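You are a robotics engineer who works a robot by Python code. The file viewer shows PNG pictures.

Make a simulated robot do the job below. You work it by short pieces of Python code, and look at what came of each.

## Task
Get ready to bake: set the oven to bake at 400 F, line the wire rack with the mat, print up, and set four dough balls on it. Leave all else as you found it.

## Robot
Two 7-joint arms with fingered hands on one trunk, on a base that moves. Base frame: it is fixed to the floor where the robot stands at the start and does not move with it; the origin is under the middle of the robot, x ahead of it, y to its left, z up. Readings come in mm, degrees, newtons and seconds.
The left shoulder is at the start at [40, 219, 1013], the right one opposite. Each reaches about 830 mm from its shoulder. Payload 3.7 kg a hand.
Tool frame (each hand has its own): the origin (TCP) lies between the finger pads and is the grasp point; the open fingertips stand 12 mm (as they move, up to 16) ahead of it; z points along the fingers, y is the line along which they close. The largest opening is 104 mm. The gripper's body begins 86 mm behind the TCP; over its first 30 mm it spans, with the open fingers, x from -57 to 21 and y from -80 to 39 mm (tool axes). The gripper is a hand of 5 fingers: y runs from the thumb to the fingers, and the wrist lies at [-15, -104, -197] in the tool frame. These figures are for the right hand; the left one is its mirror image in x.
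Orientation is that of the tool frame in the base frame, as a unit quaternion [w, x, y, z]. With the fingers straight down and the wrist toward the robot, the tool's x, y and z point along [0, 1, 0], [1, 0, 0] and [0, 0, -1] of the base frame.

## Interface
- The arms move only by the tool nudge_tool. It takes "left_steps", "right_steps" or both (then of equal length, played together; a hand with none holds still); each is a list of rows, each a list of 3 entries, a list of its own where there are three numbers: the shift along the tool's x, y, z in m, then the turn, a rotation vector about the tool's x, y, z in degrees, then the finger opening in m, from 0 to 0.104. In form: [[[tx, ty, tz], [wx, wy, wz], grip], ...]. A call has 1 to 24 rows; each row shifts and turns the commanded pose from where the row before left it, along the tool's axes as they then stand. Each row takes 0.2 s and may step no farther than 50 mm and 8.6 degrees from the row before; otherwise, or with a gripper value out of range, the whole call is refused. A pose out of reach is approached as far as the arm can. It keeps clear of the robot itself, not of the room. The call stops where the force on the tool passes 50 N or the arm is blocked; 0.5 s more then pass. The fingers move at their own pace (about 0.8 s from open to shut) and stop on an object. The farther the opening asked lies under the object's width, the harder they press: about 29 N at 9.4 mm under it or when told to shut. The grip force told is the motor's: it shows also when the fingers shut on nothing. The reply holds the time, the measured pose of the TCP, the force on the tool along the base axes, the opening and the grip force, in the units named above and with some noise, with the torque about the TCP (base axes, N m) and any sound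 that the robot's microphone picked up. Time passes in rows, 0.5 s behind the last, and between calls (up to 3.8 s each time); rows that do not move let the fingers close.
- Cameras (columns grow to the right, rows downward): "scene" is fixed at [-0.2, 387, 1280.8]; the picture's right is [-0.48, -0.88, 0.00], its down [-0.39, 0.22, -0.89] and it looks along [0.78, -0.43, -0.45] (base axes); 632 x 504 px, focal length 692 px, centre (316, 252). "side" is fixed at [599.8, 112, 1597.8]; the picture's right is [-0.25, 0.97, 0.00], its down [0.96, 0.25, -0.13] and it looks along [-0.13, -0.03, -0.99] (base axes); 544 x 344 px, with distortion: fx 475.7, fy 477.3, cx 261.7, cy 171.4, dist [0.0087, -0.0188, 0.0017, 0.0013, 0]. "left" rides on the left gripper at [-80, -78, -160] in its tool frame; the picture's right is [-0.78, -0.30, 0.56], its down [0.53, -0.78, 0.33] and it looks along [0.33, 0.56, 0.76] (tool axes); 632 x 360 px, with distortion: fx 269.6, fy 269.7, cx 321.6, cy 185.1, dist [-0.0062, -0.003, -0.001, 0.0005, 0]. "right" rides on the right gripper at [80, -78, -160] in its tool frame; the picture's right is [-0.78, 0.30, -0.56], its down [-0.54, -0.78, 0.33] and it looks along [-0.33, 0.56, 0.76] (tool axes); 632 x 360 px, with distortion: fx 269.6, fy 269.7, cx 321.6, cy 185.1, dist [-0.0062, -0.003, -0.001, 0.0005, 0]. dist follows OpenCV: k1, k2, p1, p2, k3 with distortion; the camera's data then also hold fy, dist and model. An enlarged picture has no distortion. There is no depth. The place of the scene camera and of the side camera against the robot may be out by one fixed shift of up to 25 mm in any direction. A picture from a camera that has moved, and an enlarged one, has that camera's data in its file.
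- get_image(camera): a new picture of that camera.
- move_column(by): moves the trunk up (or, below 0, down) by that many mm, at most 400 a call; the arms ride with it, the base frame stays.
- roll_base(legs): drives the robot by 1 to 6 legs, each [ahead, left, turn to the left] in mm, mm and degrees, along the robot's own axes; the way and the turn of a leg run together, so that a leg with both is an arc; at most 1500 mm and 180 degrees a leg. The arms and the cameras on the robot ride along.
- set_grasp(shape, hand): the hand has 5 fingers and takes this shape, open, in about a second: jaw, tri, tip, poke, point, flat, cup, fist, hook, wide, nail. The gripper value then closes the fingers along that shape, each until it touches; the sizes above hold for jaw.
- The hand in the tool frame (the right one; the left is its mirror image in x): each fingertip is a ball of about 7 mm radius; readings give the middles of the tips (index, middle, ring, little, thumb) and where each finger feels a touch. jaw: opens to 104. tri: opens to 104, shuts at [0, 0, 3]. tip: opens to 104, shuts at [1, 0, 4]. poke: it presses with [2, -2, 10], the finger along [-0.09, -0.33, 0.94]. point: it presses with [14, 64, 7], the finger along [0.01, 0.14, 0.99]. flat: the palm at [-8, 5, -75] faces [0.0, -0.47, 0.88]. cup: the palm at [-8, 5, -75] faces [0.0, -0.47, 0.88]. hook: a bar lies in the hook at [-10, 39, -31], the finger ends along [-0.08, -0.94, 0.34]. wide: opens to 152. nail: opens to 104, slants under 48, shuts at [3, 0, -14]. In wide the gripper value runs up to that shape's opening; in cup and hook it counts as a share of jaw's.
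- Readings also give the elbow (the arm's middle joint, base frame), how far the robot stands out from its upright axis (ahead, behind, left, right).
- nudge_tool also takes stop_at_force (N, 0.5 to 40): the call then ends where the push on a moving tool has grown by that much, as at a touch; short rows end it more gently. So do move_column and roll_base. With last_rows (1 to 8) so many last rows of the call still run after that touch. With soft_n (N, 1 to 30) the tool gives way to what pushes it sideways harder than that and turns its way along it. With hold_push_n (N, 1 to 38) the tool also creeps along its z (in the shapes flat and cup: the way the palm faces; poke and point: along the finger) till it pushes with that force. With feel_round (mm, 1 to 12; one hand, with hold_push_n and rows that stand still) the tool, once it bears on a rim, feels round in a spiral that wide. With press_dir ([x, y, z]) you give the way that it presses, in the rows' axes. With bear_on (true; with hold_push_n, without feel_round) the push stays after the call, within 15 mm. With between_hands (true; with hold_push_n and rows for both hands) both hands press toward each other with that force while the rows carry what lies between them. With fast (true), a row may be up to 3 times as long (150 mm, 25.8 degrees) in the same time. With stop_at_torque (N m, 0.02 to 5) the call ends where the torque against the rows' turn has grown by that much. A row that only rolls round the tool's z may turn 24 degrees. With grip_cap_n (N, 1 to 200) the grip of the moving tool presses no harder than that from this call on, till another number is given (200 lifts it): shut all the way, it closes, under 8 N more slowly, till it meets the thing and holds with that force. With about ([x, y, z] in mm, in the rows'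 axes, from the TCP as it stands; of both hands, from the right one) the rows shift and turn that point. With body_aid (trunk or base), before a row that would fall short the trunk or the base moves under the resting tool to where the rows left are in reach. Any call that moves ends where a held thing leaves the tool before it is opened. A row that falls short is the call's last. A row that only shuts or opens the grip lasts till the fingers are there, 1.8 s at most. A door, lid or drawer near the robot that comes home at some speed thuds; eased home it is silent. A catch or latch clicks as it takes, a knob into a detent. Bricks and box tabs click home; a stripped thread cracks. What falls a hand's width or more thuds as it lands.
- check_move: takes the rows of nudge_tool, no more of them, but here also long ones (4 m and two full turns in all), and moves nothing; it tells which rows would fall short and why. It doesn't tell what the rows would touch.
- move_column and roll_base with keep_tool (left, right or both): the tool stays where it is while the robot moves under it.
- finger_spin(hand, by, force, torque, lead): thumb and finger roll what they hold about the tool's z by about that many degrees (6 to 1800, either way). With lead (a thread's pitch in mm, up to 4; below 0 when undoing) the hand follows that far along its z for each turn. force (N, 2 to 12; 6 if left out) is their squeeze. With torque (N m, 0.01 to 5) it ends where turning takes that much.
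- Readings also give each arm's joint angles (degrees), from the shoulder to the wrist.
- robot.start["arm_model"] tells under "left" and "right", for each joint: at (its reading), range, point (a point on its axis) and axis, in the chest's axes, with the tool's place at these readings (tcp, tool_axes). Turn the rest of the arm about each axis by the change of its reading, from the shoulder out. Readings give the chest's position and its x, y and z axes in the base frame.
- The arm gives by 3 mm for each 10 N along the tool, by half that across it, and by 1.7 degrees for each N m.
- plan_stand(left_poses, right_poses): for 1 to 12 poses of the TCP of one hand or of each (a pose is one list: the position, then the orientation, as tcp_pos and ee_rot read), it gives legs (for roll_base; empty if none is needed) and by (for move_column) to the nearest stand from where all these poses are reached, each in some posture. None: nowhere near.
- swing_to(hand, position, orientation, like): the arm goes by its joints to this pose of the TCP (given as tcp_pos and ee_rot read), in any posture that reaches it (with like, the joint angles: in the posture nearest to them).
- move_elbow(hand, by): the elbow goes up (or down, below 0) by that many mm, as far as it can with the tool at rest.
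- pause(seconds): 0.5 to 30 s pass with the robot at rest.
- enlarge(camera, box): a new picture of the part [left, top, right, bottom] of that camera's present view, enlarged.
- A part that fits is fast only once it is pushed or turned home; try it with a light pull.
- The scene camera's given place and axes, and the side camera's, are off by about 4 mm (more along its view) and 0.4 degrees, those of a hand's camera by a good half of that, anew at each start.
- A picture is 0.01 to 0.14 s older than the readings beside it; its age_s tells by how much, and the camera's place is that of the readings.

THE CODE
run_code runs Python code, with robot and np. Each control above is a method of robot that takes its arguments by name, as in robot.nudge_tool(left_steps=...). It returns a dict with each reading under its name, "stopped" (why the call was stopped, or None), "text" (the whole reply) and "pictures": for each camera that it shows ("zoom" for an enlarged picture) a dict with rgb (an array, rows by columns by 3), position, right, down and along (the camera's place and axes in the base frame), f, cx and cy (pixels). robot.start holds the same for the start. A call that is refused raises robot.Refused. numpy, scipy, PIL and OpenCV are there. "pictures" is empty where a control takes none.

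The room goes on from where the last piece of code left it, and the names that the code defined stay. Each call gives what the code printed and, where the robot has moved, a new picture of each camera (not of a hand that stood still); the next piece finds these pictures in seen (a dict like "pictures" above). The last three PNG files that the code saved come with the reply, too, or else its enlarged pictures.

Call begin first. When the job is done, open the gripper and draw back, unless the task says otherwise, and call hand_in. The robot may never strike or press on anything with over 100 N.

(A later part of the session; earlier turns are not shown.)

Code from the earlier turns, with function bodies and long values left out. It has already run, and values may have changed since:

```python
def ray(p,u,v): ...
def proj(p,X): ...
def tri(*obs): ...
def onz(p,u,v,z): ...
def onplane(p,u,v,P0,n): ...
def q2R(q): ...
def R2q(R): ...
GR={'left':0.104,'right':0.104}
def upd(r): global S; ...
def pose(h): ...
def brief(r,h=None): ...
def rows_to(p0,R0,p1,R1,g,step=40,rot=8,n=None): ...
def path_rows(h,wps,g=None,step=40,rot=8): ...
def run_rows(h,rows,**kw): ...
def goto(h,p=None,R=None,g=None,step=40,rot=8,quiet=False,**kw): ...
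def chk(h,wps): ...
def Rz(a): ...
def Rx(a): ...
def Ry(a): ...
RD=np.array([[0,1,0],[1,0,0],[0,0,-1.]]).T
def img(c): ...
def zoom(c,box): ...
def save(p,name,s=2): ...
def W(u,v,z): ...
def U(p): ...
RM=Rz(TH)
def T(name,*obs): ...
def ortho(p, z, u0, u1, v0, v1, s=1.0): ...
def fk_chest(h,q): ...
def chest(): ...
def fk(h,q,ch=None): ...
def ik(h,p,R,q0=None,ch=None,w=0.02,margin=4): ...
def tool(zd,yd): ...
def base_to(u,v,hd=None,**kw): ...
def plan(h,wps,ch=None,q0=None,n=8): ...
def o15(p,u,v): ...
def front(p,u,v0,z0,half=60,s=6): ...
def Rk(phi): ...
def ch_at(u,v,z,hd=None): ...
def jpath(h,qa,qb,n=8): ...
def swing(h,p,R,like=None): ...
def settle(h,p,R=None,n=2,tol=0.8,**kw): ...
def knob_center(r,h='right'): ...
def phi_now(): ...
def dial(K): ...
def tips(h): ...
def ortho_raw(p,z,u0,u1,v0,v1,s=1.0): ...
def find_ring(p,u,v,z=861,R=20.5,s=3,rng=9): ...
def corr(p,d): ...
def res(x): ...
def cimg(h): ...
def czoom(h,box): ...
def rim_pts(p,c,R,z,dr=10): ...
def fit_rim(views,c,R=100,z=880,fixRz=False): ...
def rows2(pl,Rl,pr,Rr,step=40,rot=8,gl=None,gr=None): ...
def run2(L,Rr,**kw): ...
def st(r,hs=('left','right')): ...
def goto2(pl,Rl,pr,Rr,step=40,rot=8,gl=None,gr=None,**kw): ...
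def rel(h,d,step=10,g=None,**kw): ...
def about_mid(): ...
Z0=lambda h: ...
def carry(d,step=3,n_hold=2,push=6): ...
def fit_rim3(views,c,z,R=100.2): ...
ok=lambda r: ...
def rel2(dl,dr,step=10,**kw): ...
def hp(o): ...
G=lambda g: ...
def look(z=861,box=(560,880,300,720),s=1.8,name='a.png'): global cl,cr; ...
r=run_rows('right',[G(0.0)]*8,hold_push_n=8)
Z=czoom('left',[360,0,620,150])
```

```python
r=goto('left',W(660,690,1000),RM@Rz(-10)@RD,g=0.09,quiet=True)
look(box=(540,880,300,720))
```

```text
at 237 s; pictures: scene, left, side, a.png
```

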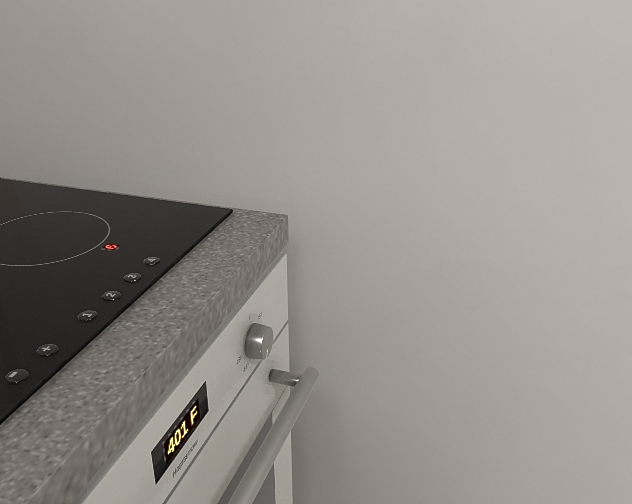

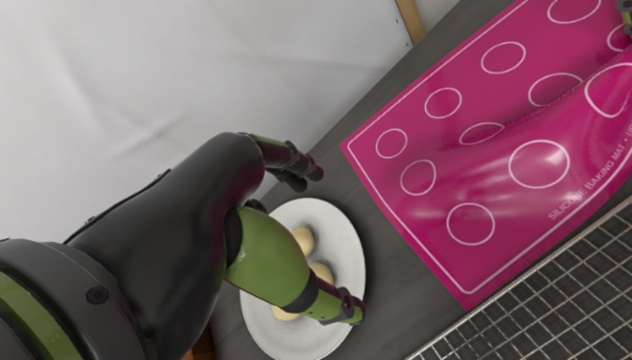

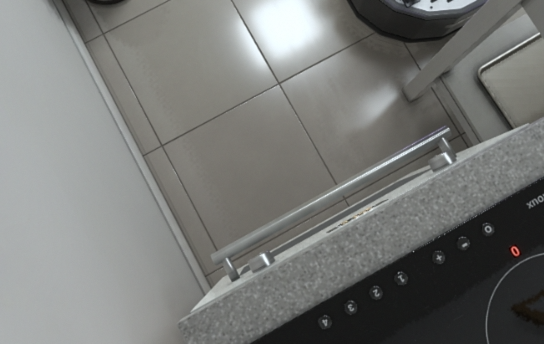

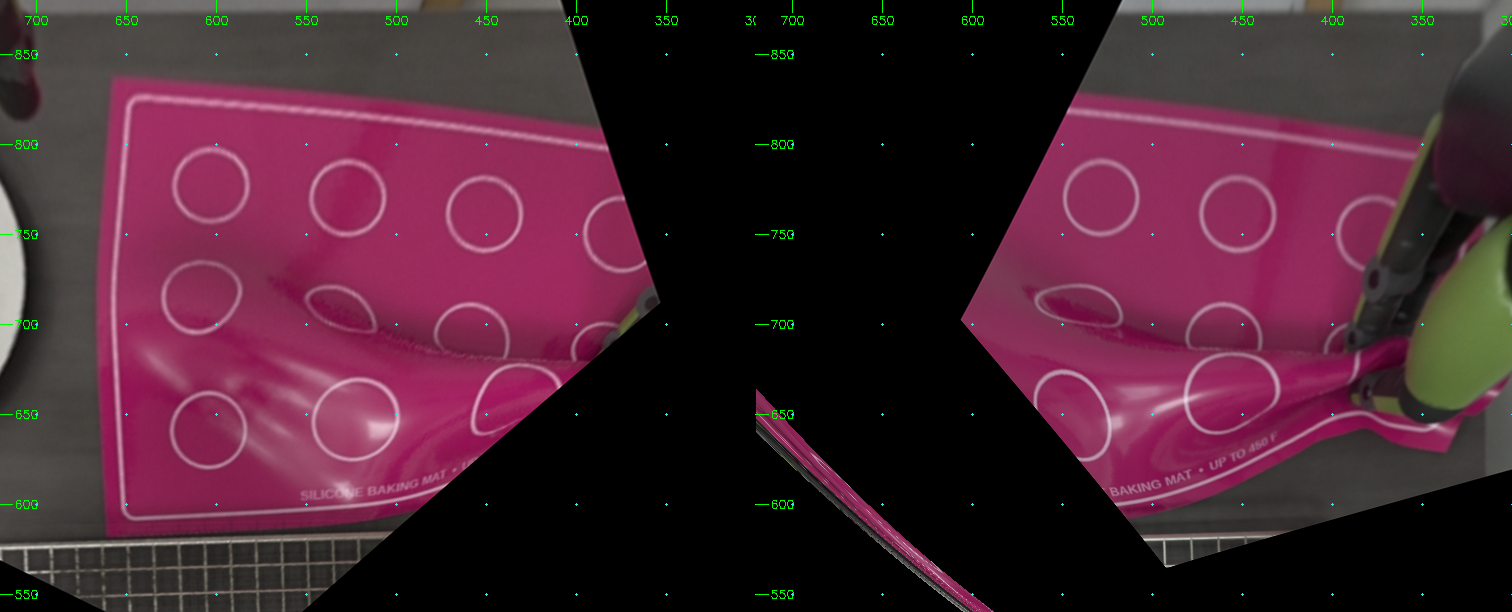

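```python
r=goto('left',W(661,617,910),RM@Ry(-0.7)@RD,quiet=True);st(r)
r=goto('left',W(661,617,882),RM@Ry(-0.7)@RD,step=8,quiet=True,stop_at_force=4);st(r,['left'])
r=rel('left',(0,0,-15),step=1.5,stop_at_force=3);st(r,['left']);print(tips('left')[[0,1,4]])
r=run_rows('left',[G(0.09)]*8,hold_push_n=8);st(r,['left']);print(r['left_moment'],tips('left')[[0,1,4]])
look(box=(540,880,300,720))
```

```text
t 238.3 stopped: None
   left [661.3 616.9 910.4] F [-0.8 -0.5  0.7] gap 89.4 gf 0.0 touch None el [ 325.2  819.1 1123. ]
   right [679.5 384.9 870.9] F [0.4 0.2 8.7] gap 1.5 gf 24.7 touch None el [ 307.   243.6 1040.6]
t 239.8 stopped: None
   left [659.  617.8 882.6] F [ 0.2 -0.8  0.7] gap 89.4 gf 0.0 touch None el [ 328.6  824.1 1113.6]
t 242.3 stopped: stopped in row 10 (left hand): the force on the tool changed by as much as was asked; the commanded pose now lies on the row's line, as far along as the tool got
   left [658.6 615.5 871.9] F [0.8 0.3 1.7] gap 89.5 gf 0.1 touch None el [ 329.2  822.8 1108.9]
[[710.1 605.7 868.9]
 [710.5 624.3 867.7]
 [605.4 615.7 868.8]]
t 244.4 stopped: None
   left [659.2 615.6 871.7] F [-0.3  0.   6.8] gap 90.7 gf 0.1 touch None el [ 329.   822.9 1105.4]
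[0.05, 0.07, -0.04] [[710.7 605.7 869.2]
 [711.2 624.3 868. ]
 [606.1 615.9 868.1]]
at 244 s; pictures: scene, left, side, a.png
```

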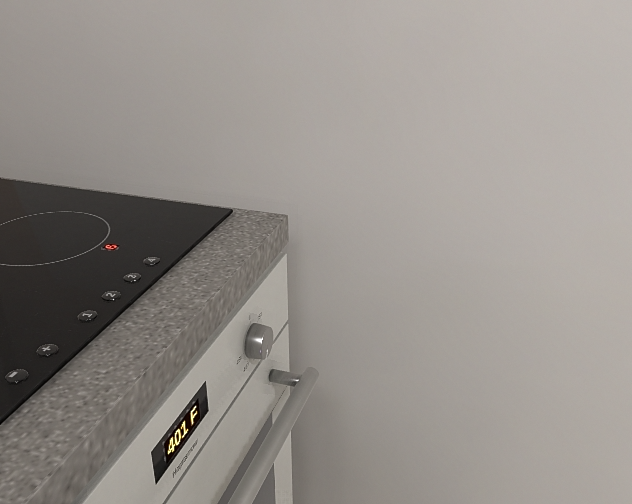

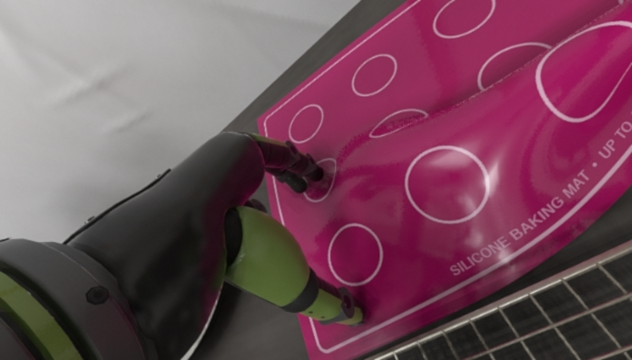

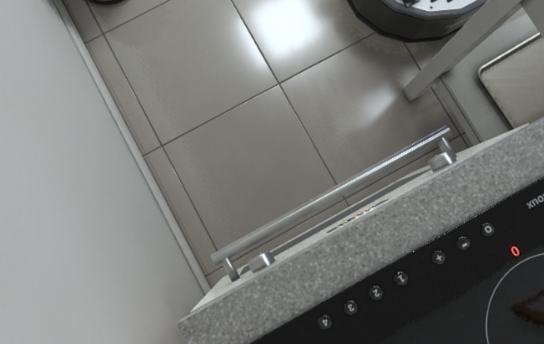

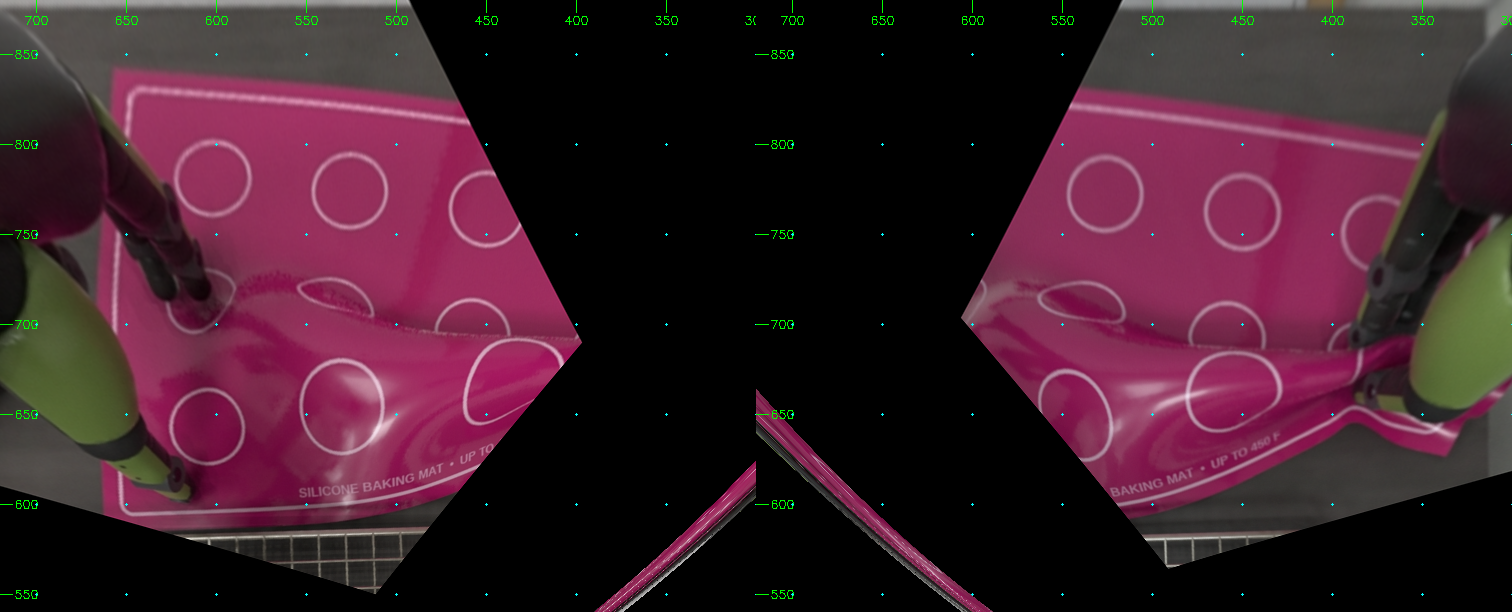

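```python
r=run_rows('left',[G(0.0)]*14,hold_push_n=8,grip_cap_n=25);st(r);print(tips('left')[[0,1,4]])
look(box=(540,880,300,720))
```

```text
t 247.7 stopped: None
   left [659.9 615.  871.8] F [0.3 0.1 8.2] gap 27.1 gf 0.0 touch None el [ 327.1  820.4 1105.5]
   right [680.1 384.  871. ] F [-0.2 -0.1  2.4] gap 1.5 gf 25.0 touch None el [ 306.6  241.7 1041. ]
[[669.8 605.6 867.8]
 [671.4 624.3 868.1]
 [626.6 614.8 869.6]]
at 248 s; pictures: scene, left, side, a.png
```

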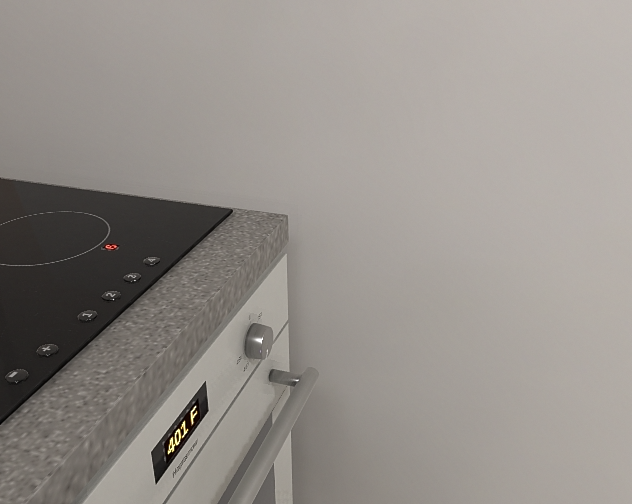

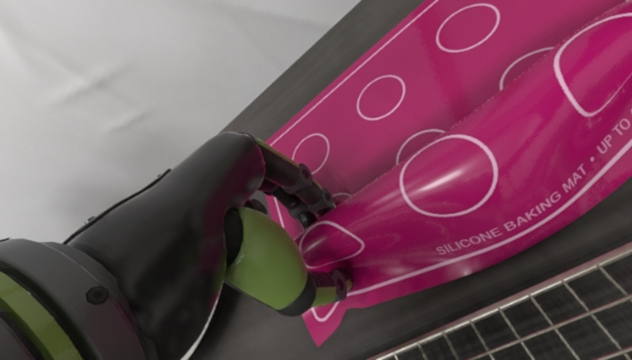

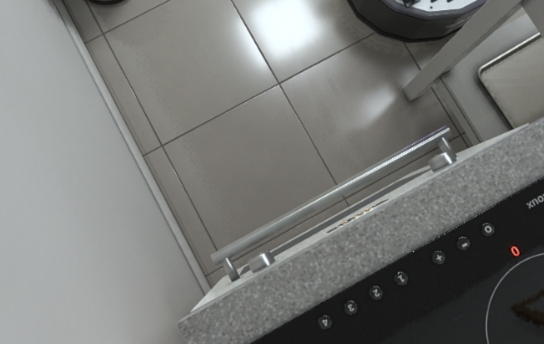

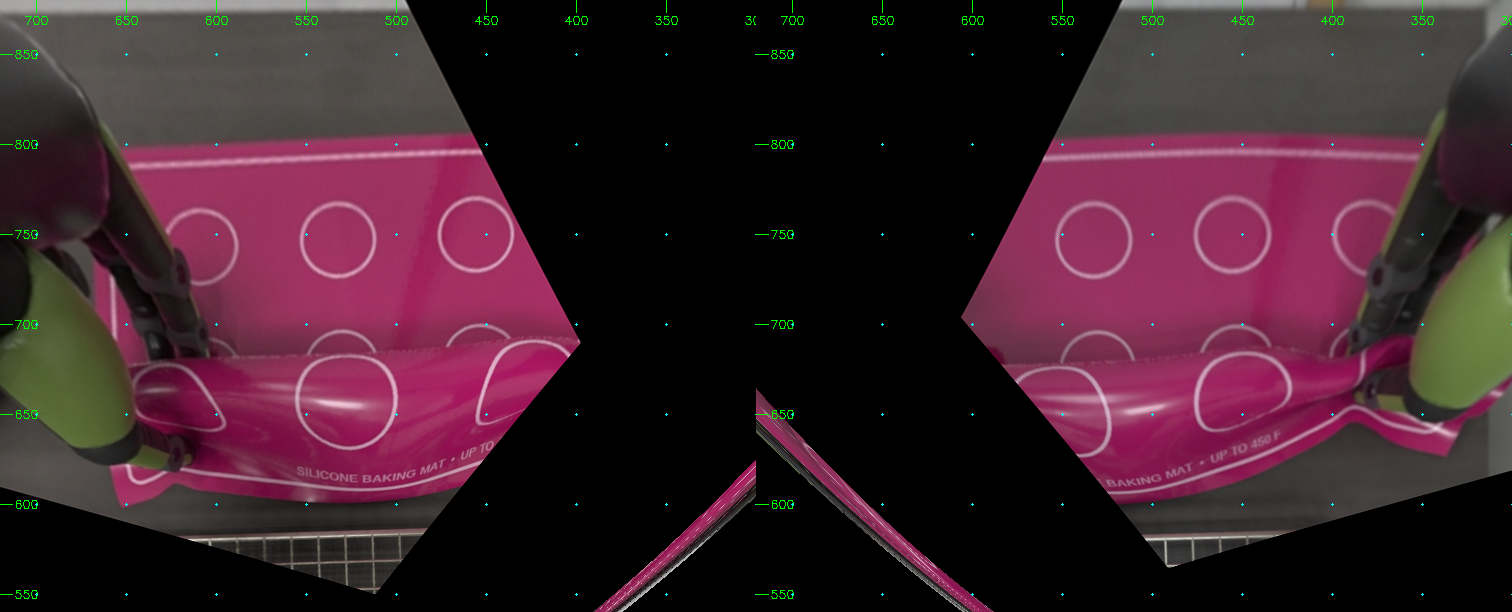

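```python
r=run_rows('left',[G(0.0)]*10,hold_push_n=4);st(r);print(tips('left')[[0,1,4]])
if r['left_finger_gap']<6:
    r=rel2((0,0,8),(0,0,8),step=2);print(tips('left')[[0,1,4]],tips('right')[[0,1,4]])
    if not r['stopped']:
        r=rel2((20,0,40),(5,0,40),step=6);print(tips('left')[[0,1,4]],tips('right')[[0,1,4]])
look(box=(540,880,300,720))
```

```text
t 251.7 stopped: None
   left [658.1 614.7 871.3] F [-0.1  0.1  3.6] gap 0.0 gf 25.0 touch None el [ 328.2  822.3 1103.7]
   right [679.8 384.1 871.5] F [-0.1 -0.4  1.9] gap 1.5 gf 25.4 touch None el [ 303.9  240.8 1042.9]
[[655.4 606.6 869.4]
 [653.4 624.1 869.8]
 [642.4 613.5 870. ]]
t 253.6 stopped: None
   left [657.5 615.  876.9] F [0.1 0.5 0.5] gap 0.0 gf 25.1 touch None el [ 332.   824.8 1110.6]
   right [678.8 384.5 878.8] F [ 0.6 -0.4  0.2] gap 1.5 gf 24.4 touch None el [ 303.7  241.7 1045.6]
[[654.8 606.9 875. ]
 [652.9 624.4 875.5]
 [641.9 613.7 875.6]] [[672.6 391.9 877.7]
 [670.2 374.2 878.7]
 [662.1 386.9 877.5]]
t 255.7 stopped: None
   left [677.9 615.  917.5] F [-0.6  0.2  0.6] gap 0.0 gf 25.3 touch None el [ 328.2  801.6 1119.2]
   right [682.2 385.1 919.7] F [-0.3  0.4 -0.5] gap 1.5 gf 25.3 touch None el [ 312.6  249.1 1065.1]
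[[675.1 606.9 915.6]
 [673.2 624.4 916.1]
 [662.2 613.8 916.3]] [[676.  392.4 918.6]
 [673.2 375.7 919. ]
 [665.5 387.4 918.4]]
at 256 s; pictures: scene, right, left, side, a.png
```

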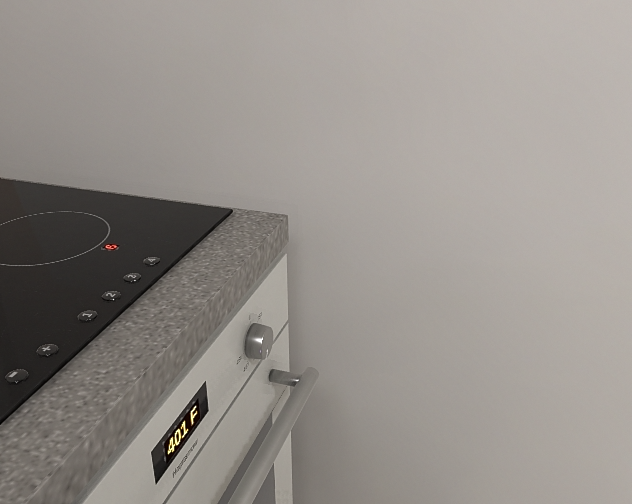

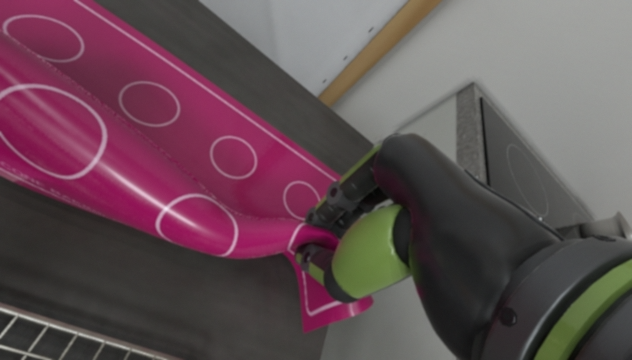

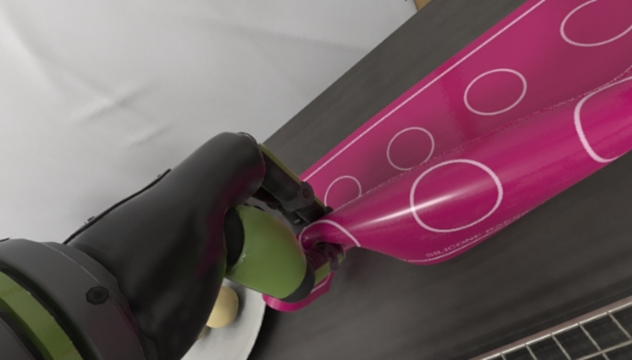

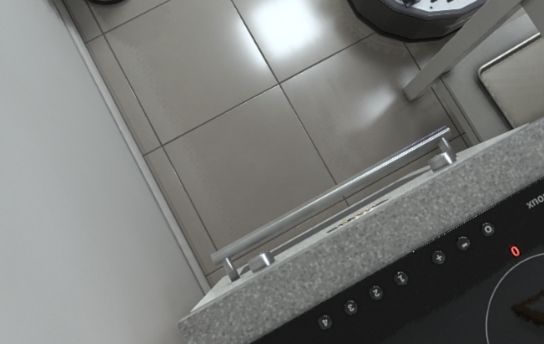

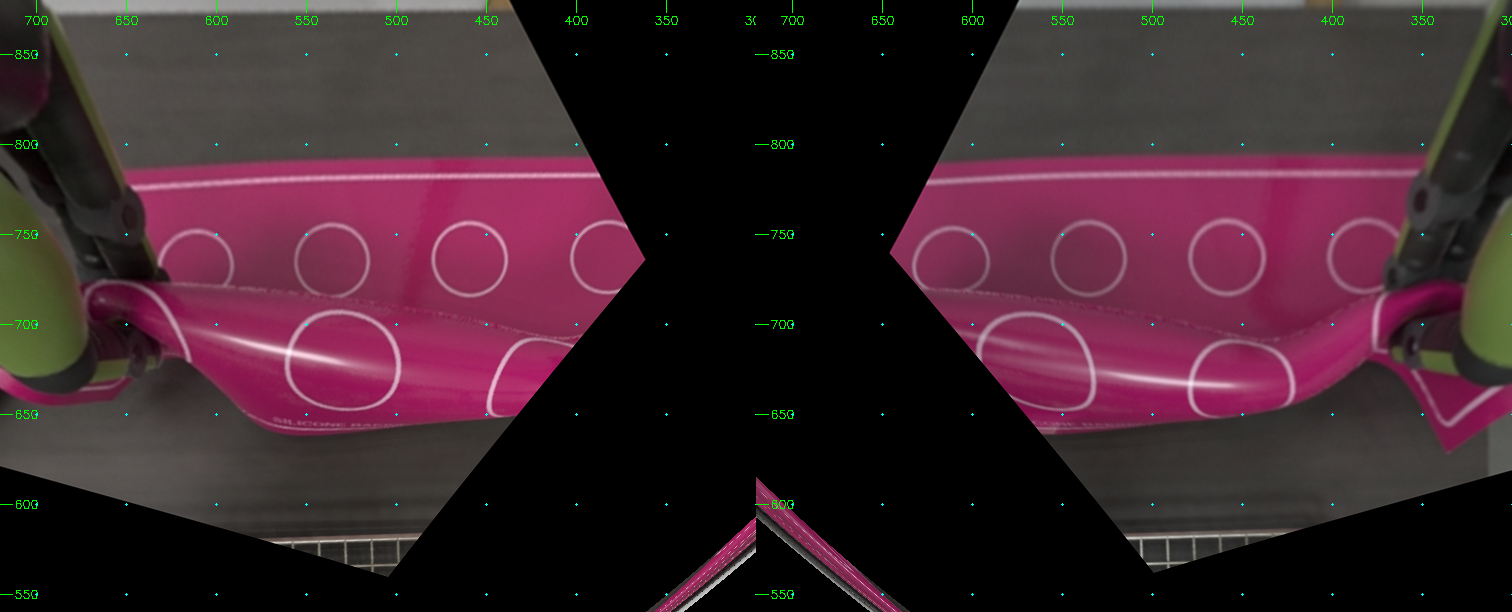

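```python
r=goto2(W(682,620,975),None,W(684,380,975),None,step=8)
r=goto2(W(660,620,1050),None,W(664,380,1050),None,step=8)
print(tips('left')[[0,1,4]],tips('right')[[0,1,4]])
save(img('left'),'a.png',1.5);save(img('right'),'b.png',1.5)
```

```text
t 257.9 stopped: None
   left [682.4 620.1 974. ] F [ 0.2 -0.3 -0.1] gap 0.0 gf 24.6 touch None el [ 328.   796.2 1146.7]
   right [685.3 381.4 974.6] F [ 0.1 -0.1  0. ] gap 1.5 gf 24.7 touch None el [ 312.3  253.2 1088.8]
t 260.4 stopped: None
   left [ 660.2  620.  1050.5] F [ 0.3 -0.7 -1.1] gap 0.0 gf 24.7 touch None el [ 319.1  805.5 1188.3]
   right [ 664.5  378.9 1050.1] F [ 0.4  1.4 -0.1] gap 1.5 gf 25.2 touch None el [ 312.9  243.3 1122.4]
[[ 657.4  611.9 1048.6]
 [ 655.5  629.4 1049.1]
 [ 644.5  618.8 1049.2]] [[ 658.3  386.2 1049. ]
 [ 655.5  369.5 1049.4]
 [ 647.8  381.2 1048.8]]
at 261 s; pictures: scene, right, left, side, a.png, b.png
```

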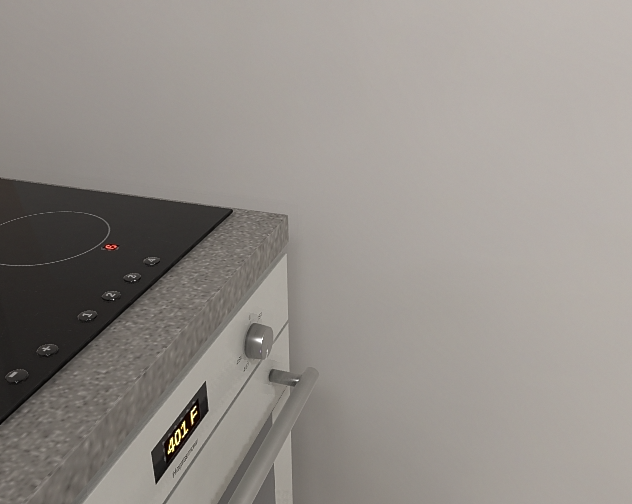

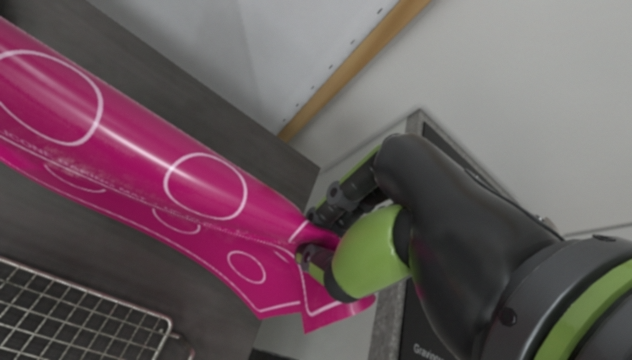

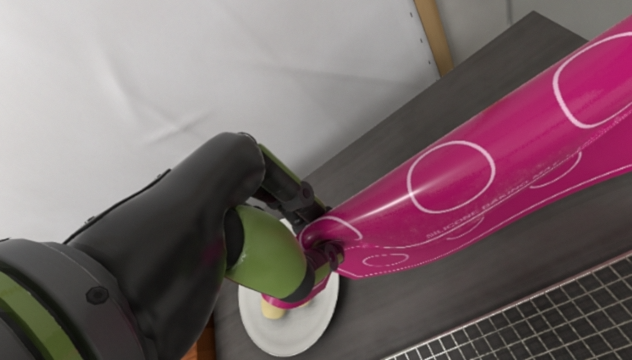

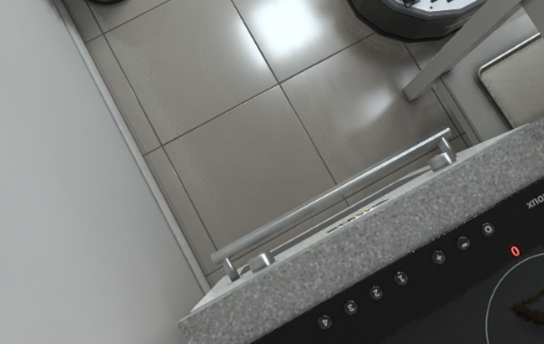

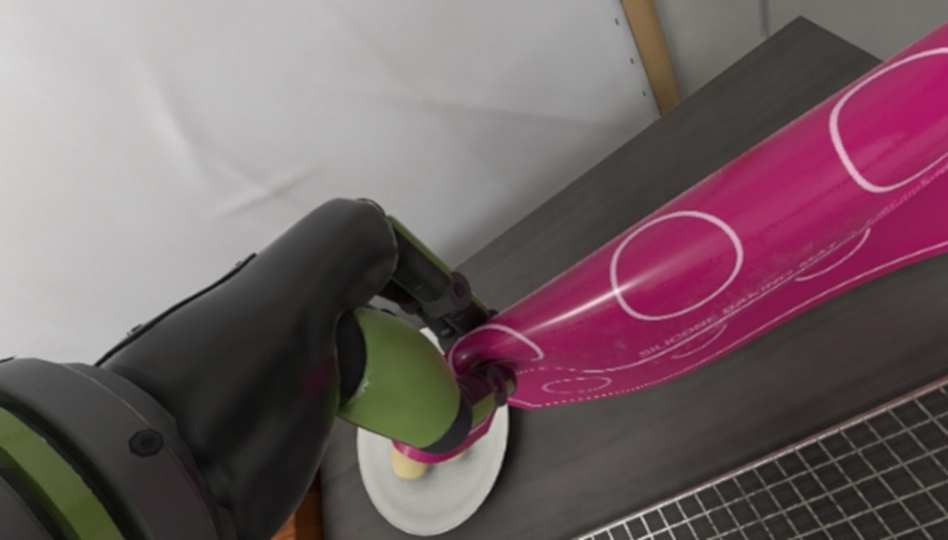

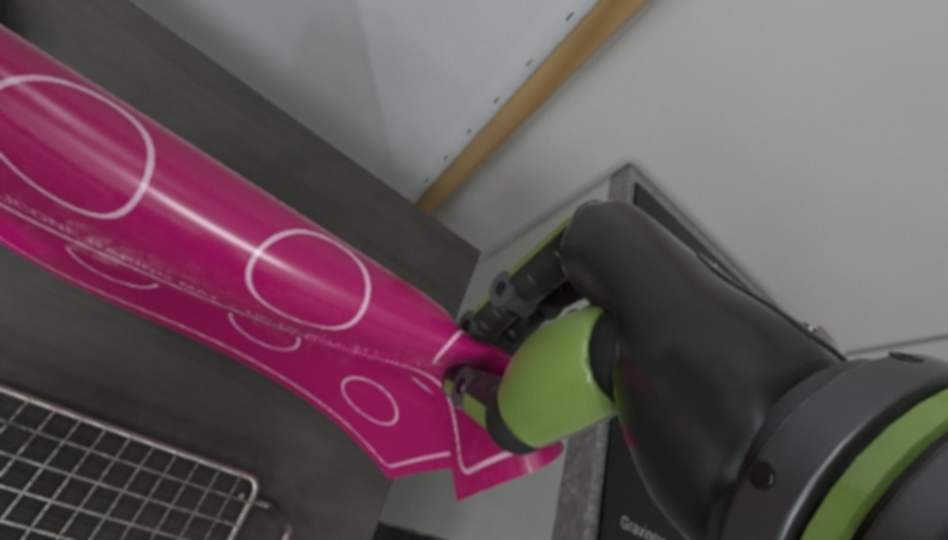

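```python
r=goto2(W(585,640,1055),None,W(593,399,1055),None,step=10)
r=goto2(W(568,717,1050),None,W(580,476,1050),None,step=10)
r=upd(robot.pause(seconds=1.0))
look(z=881,box=(280,640,340,840),s=1.5,name='b.png')
r=goto2(W(560,717,1015),None,W(572,476,1015),None,step=6)
r=goto2(W(515,717,985),None,W(527,476,985),None,step=6)
look(z=881,box=(280,640,340,840),s=1.5)
```

```text
t 264.8 stopped: None
   left [ 584.7  642.6 1056.5] F [ 0.2 -0.5 -1.3] gap 0.0 gf 24.5 touch None el [ 299.4  885.4 1198.9]
   right [ 591.9  399.6 1055.8] F [-0.   0.1 -0.2] gap 1.5 gf 25.2 touch None el [ 298.1  203.2 1110.6]
t 267.3 stopped: None
   left [ 569.   714.  1048.6] F [ 0.4 -0.7 -1. ] gap 0.0 gf 25.3 touch None el [ 270.7  949.  1191.8]
   right [ 581.   475.5 1050.3] F [ 1.1  0.1 -0.9] gap 1.5 gf 24.9 touch None el [ 315.   247.7 1113.4]
t 270.2 stopped: None
   left [ 559.2  718.4 1016.1] F [-0.1 -0.1  0.3] gap 0.0 gf 25.6 touch None el [ 268.5  961.7 1171.4]
   right [ 571.9  475.9 1014.3] F [-0.4  1.  -0.4] gap 1.5 gf 25.0 touch None el [ 313.7  237.6 1093.1]
t 272.7 stopped: None
   left [516.  718.3 985.2] F [-0.6 -0.3 -0.1] gap 0.0 gf 24.8 touch None el [ 252.1  984.  1160.2]
   right [526.1 474.3 985.7] F [ 0.8  0.4 -0.1] gap 1.5 gf 24.6 touch None el [ 298.4  212.9 1070.6]
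at 273 s; pictures: scene, right, left, side, b.png, a.png
```

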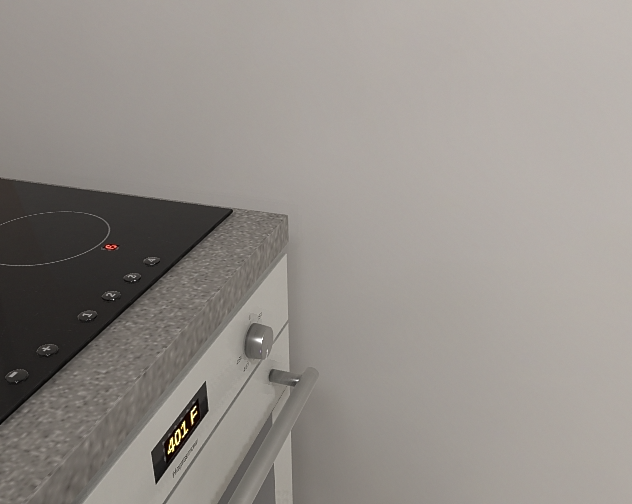

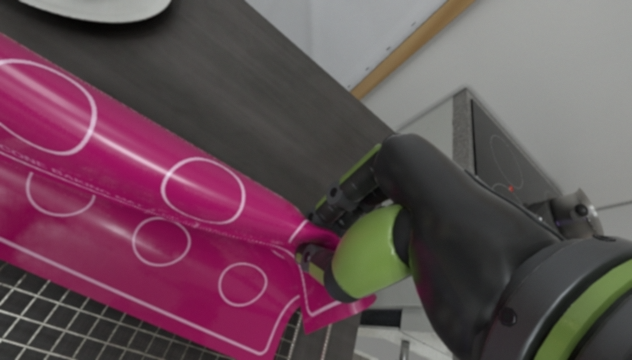

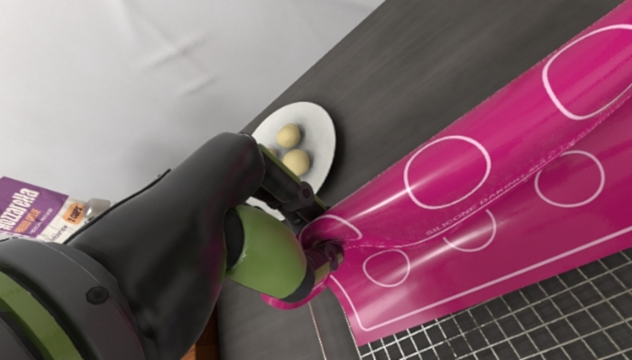

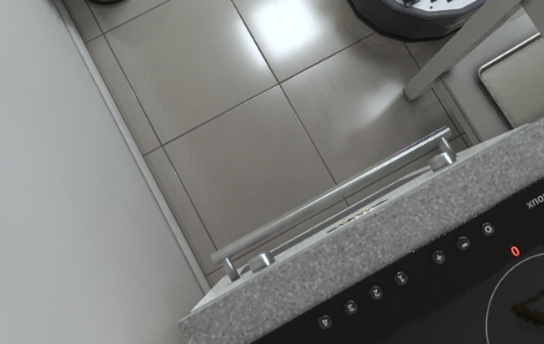

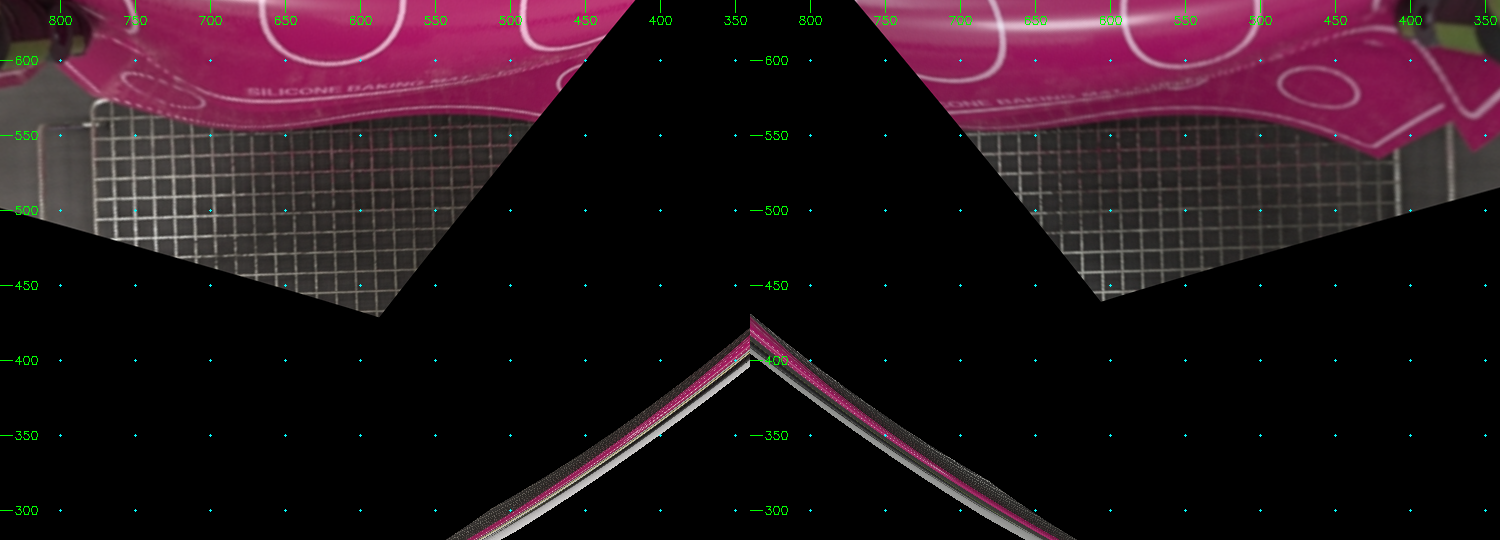

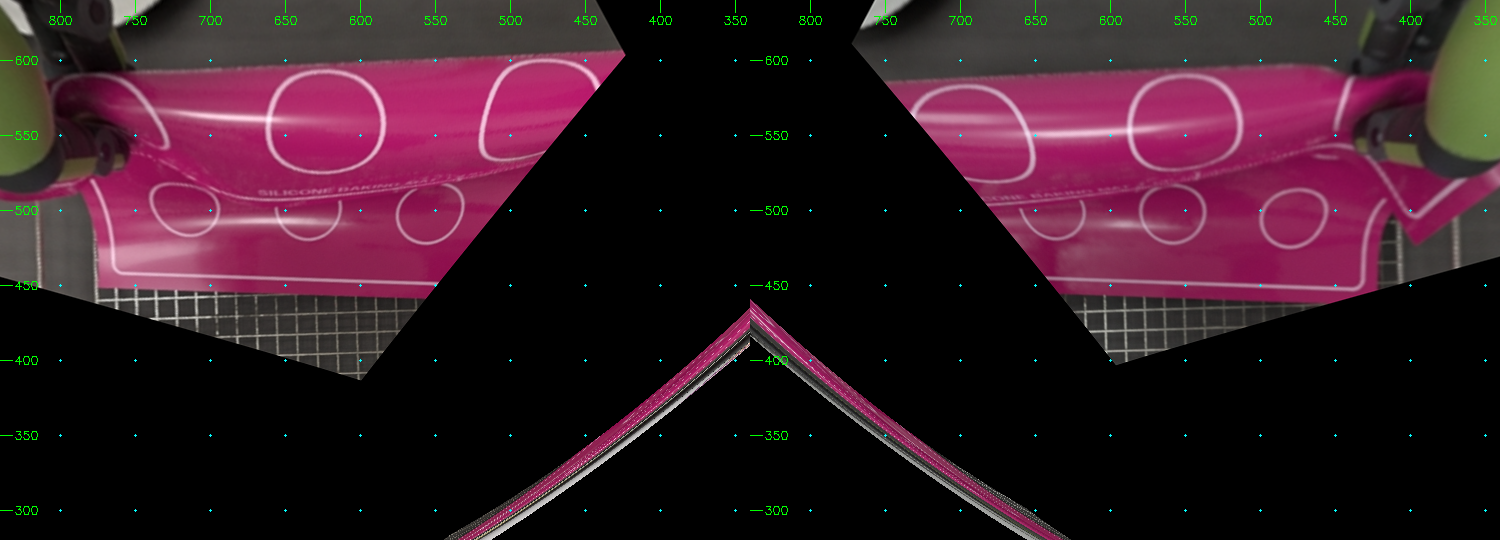

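```python
r=goto2(W(530,715,1060),None,W(542,474,1060),None,step=8)
RP=RM@Ry(-25)@RD
r=goto2(W(575,715,1062),RP,W(587,474,1062),RP,step=6,rot=3)
r=upd(robot.pause(seconds=1.5))
cl,cr=cimg('left'),cimg('right');save(cl,'a.png',2);save(cr,'b.png',2)
print(tips('left')[[0,1,4]],tips('right')[[0,1,4]])
```

```text
t 275.0 stopped: None
   left [ 529.5  714.6 1059.5] F [-0.1 -0.4 -0.6] gap 0.0 gf 25.0 touch None el [ 256.9  967.  1195.2]
   right [ 542.8  475.3 1059.9] F [-0.3  0.3  0.3] gap 1.5 gf 25.2 touch None el [ 309.4  235.4 1114.4]
t 277.4 stopped: None
   left [ 571.6  714.6 1061.5] F [-1.4  0.9 -0.1] gap 0.0 gf 24.6 touch None el [ 250.2  985.6 1169.3]
   right [ 585.2  475.  1062.2] F [1.4 0.  0.6] gap 1.5 gf 25.0 touch None el [ 297.9  210.1 1085.7]
[[ 570.1  706.2 1058.7]
 [ 568.1  723.7 1058.4]
 [ 558.7  712.8 1053.5]] [[ 580.1  482.3 1058.9]
 [ 576.7  465.6 1059.3]
 [ 570.6  477.4 1054.4]]
at 279 s; pictures: scene, right, left, side, a.png, b.png
```

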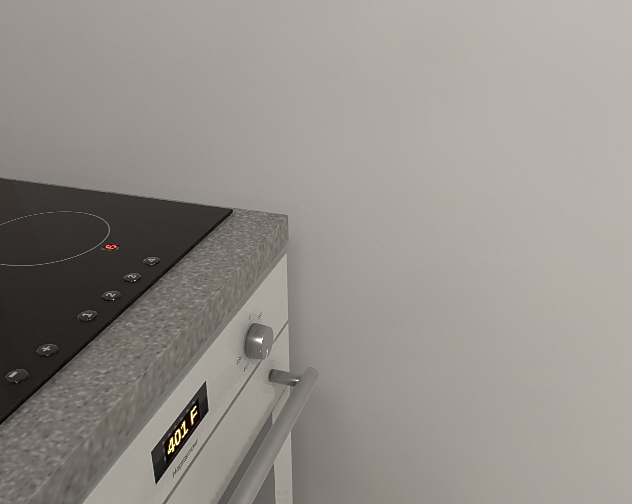

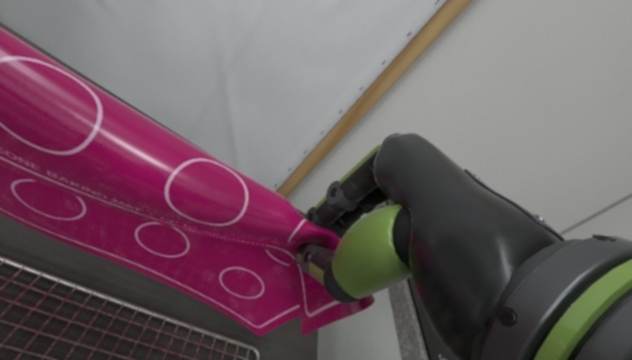

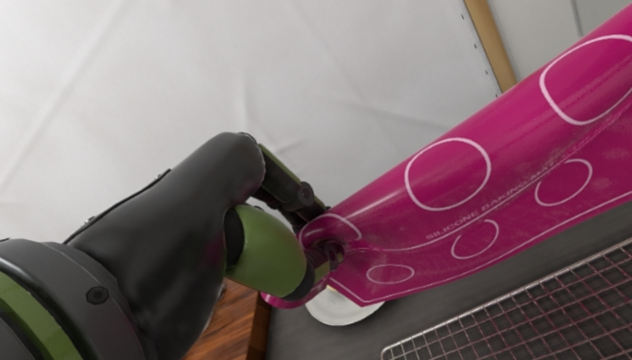

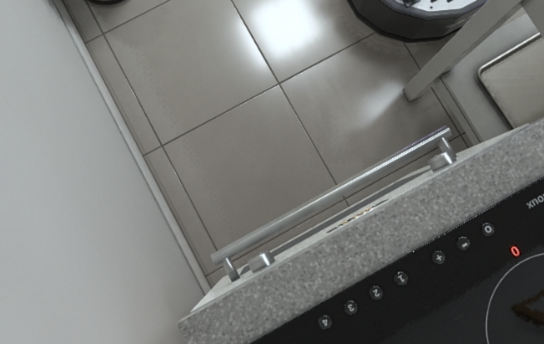

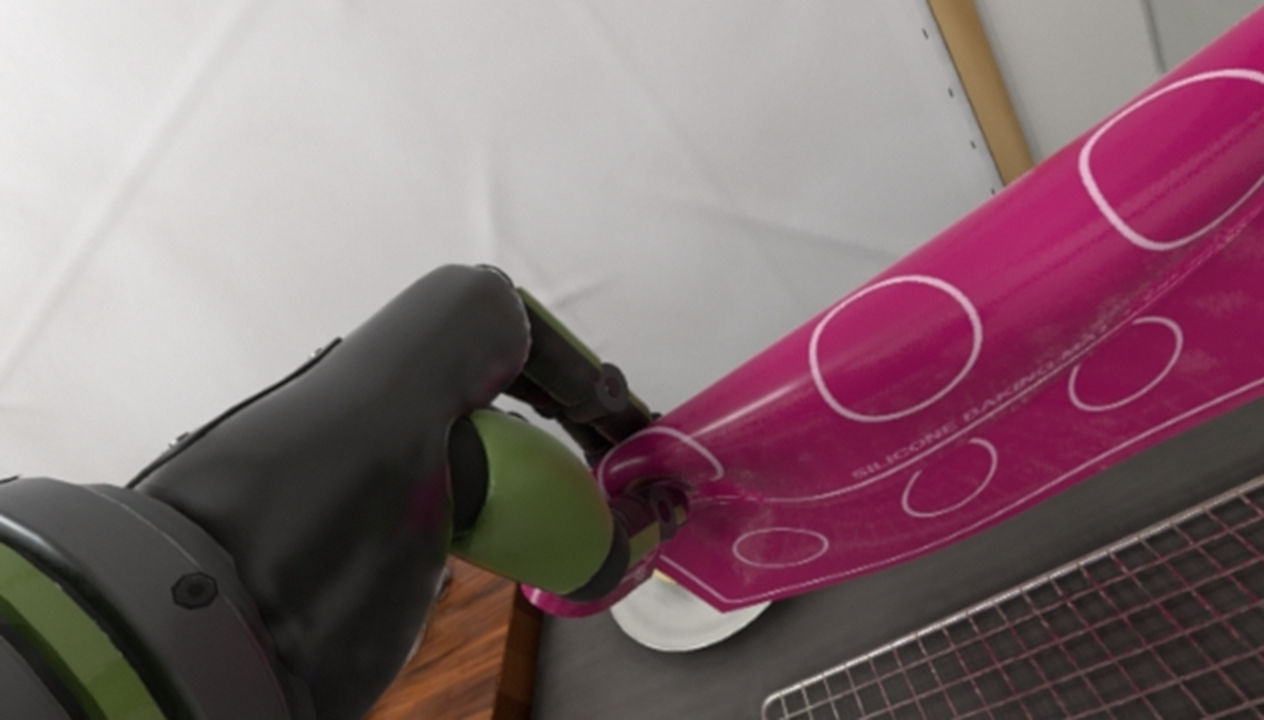

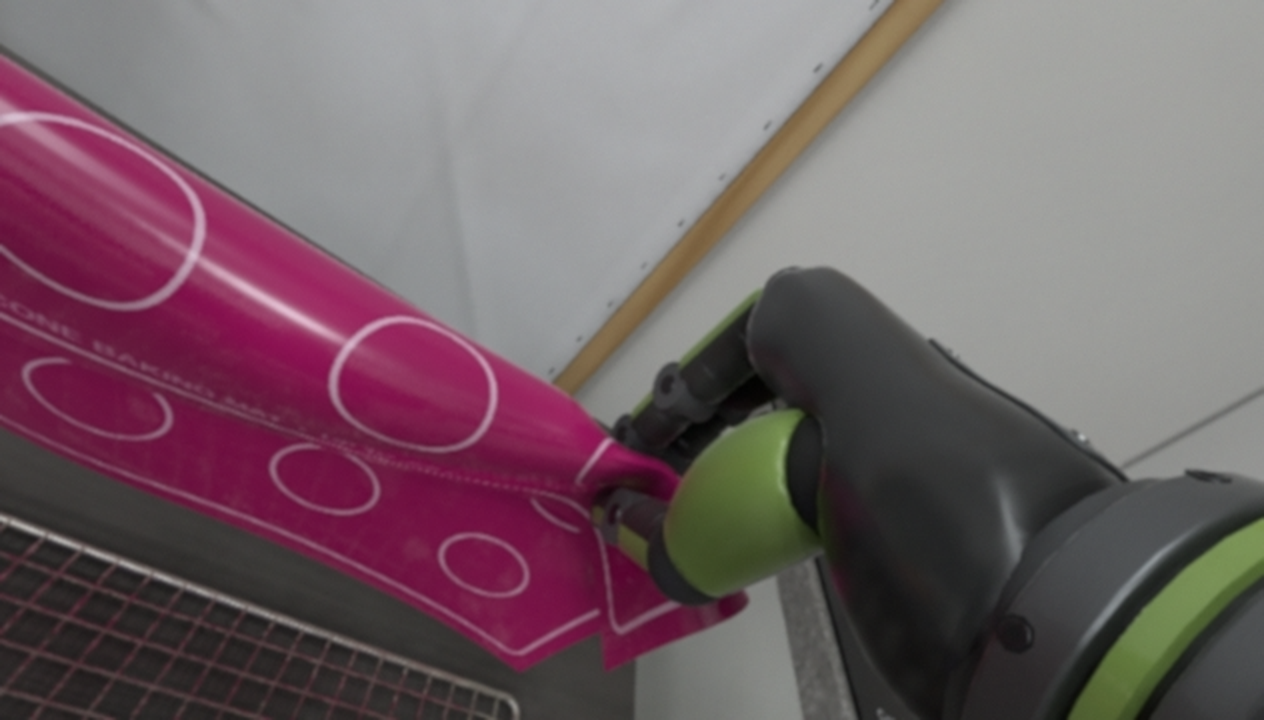

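```python
T('ring2',(cl,475,239),(cr,49,199))
T('ring3',(cl,563,182),(cr,162,239.5))
for z in(900,915,930): print(z,U(onz(cl,361,306,z)),U(onz(cr,261,336,z)),U(onz(cl,500,260,z)),U(onz(cr,60,243,z)))
```

```text
ring2 [584.4 633.  968.6] [0.4, 0.4]
ring3 [596.2 558.3 966.8] [0.6, 0.6]
900 [620.1 784.9 900. ] [589.9 421.  900. ] [601.7 625.2 900. ] [597.3 624.8 900. ]
915 [610.  776.5 915. ] [582.  428.2 915. ] [592.7 625.6 915. ] [588.9 621.  915. ]
930 [599.9 768.3 930. ] [574.1 435.4 930. ] [583.6 626.  930. ] [580.6 617.1 930. ]
at 279 s; pictures: none, as the robot has not moved
```

```python
RP=RM@Ry(-42)@RD
r=goto2(W(575,712,1055),RP,W(592,472,1055),RP,step=6,rot=2.5)
r=upd(robot.pause(seconds=1.0))
cl,cr=cimg('left'),cimg('right');save(cl,'a.png',2);save(cr,'b.png',2)
```

```text
t 281.2 stopped: None
   left [ 578.4  712.  1054.9] F [ 0.1 -0.1 -0.8] gap 0.0 gf 24.7 touch None el [ 246.   997.7 1141.5]
   right [ 592.8  472.1 1054.5] F [-0.8  0.  -1.2] gap 1.5 gf 24.8 touch None el [ 285.1  189.3 1053.7]
at 282 s; pictures: scene, right, left, side, a.png, b.png
```

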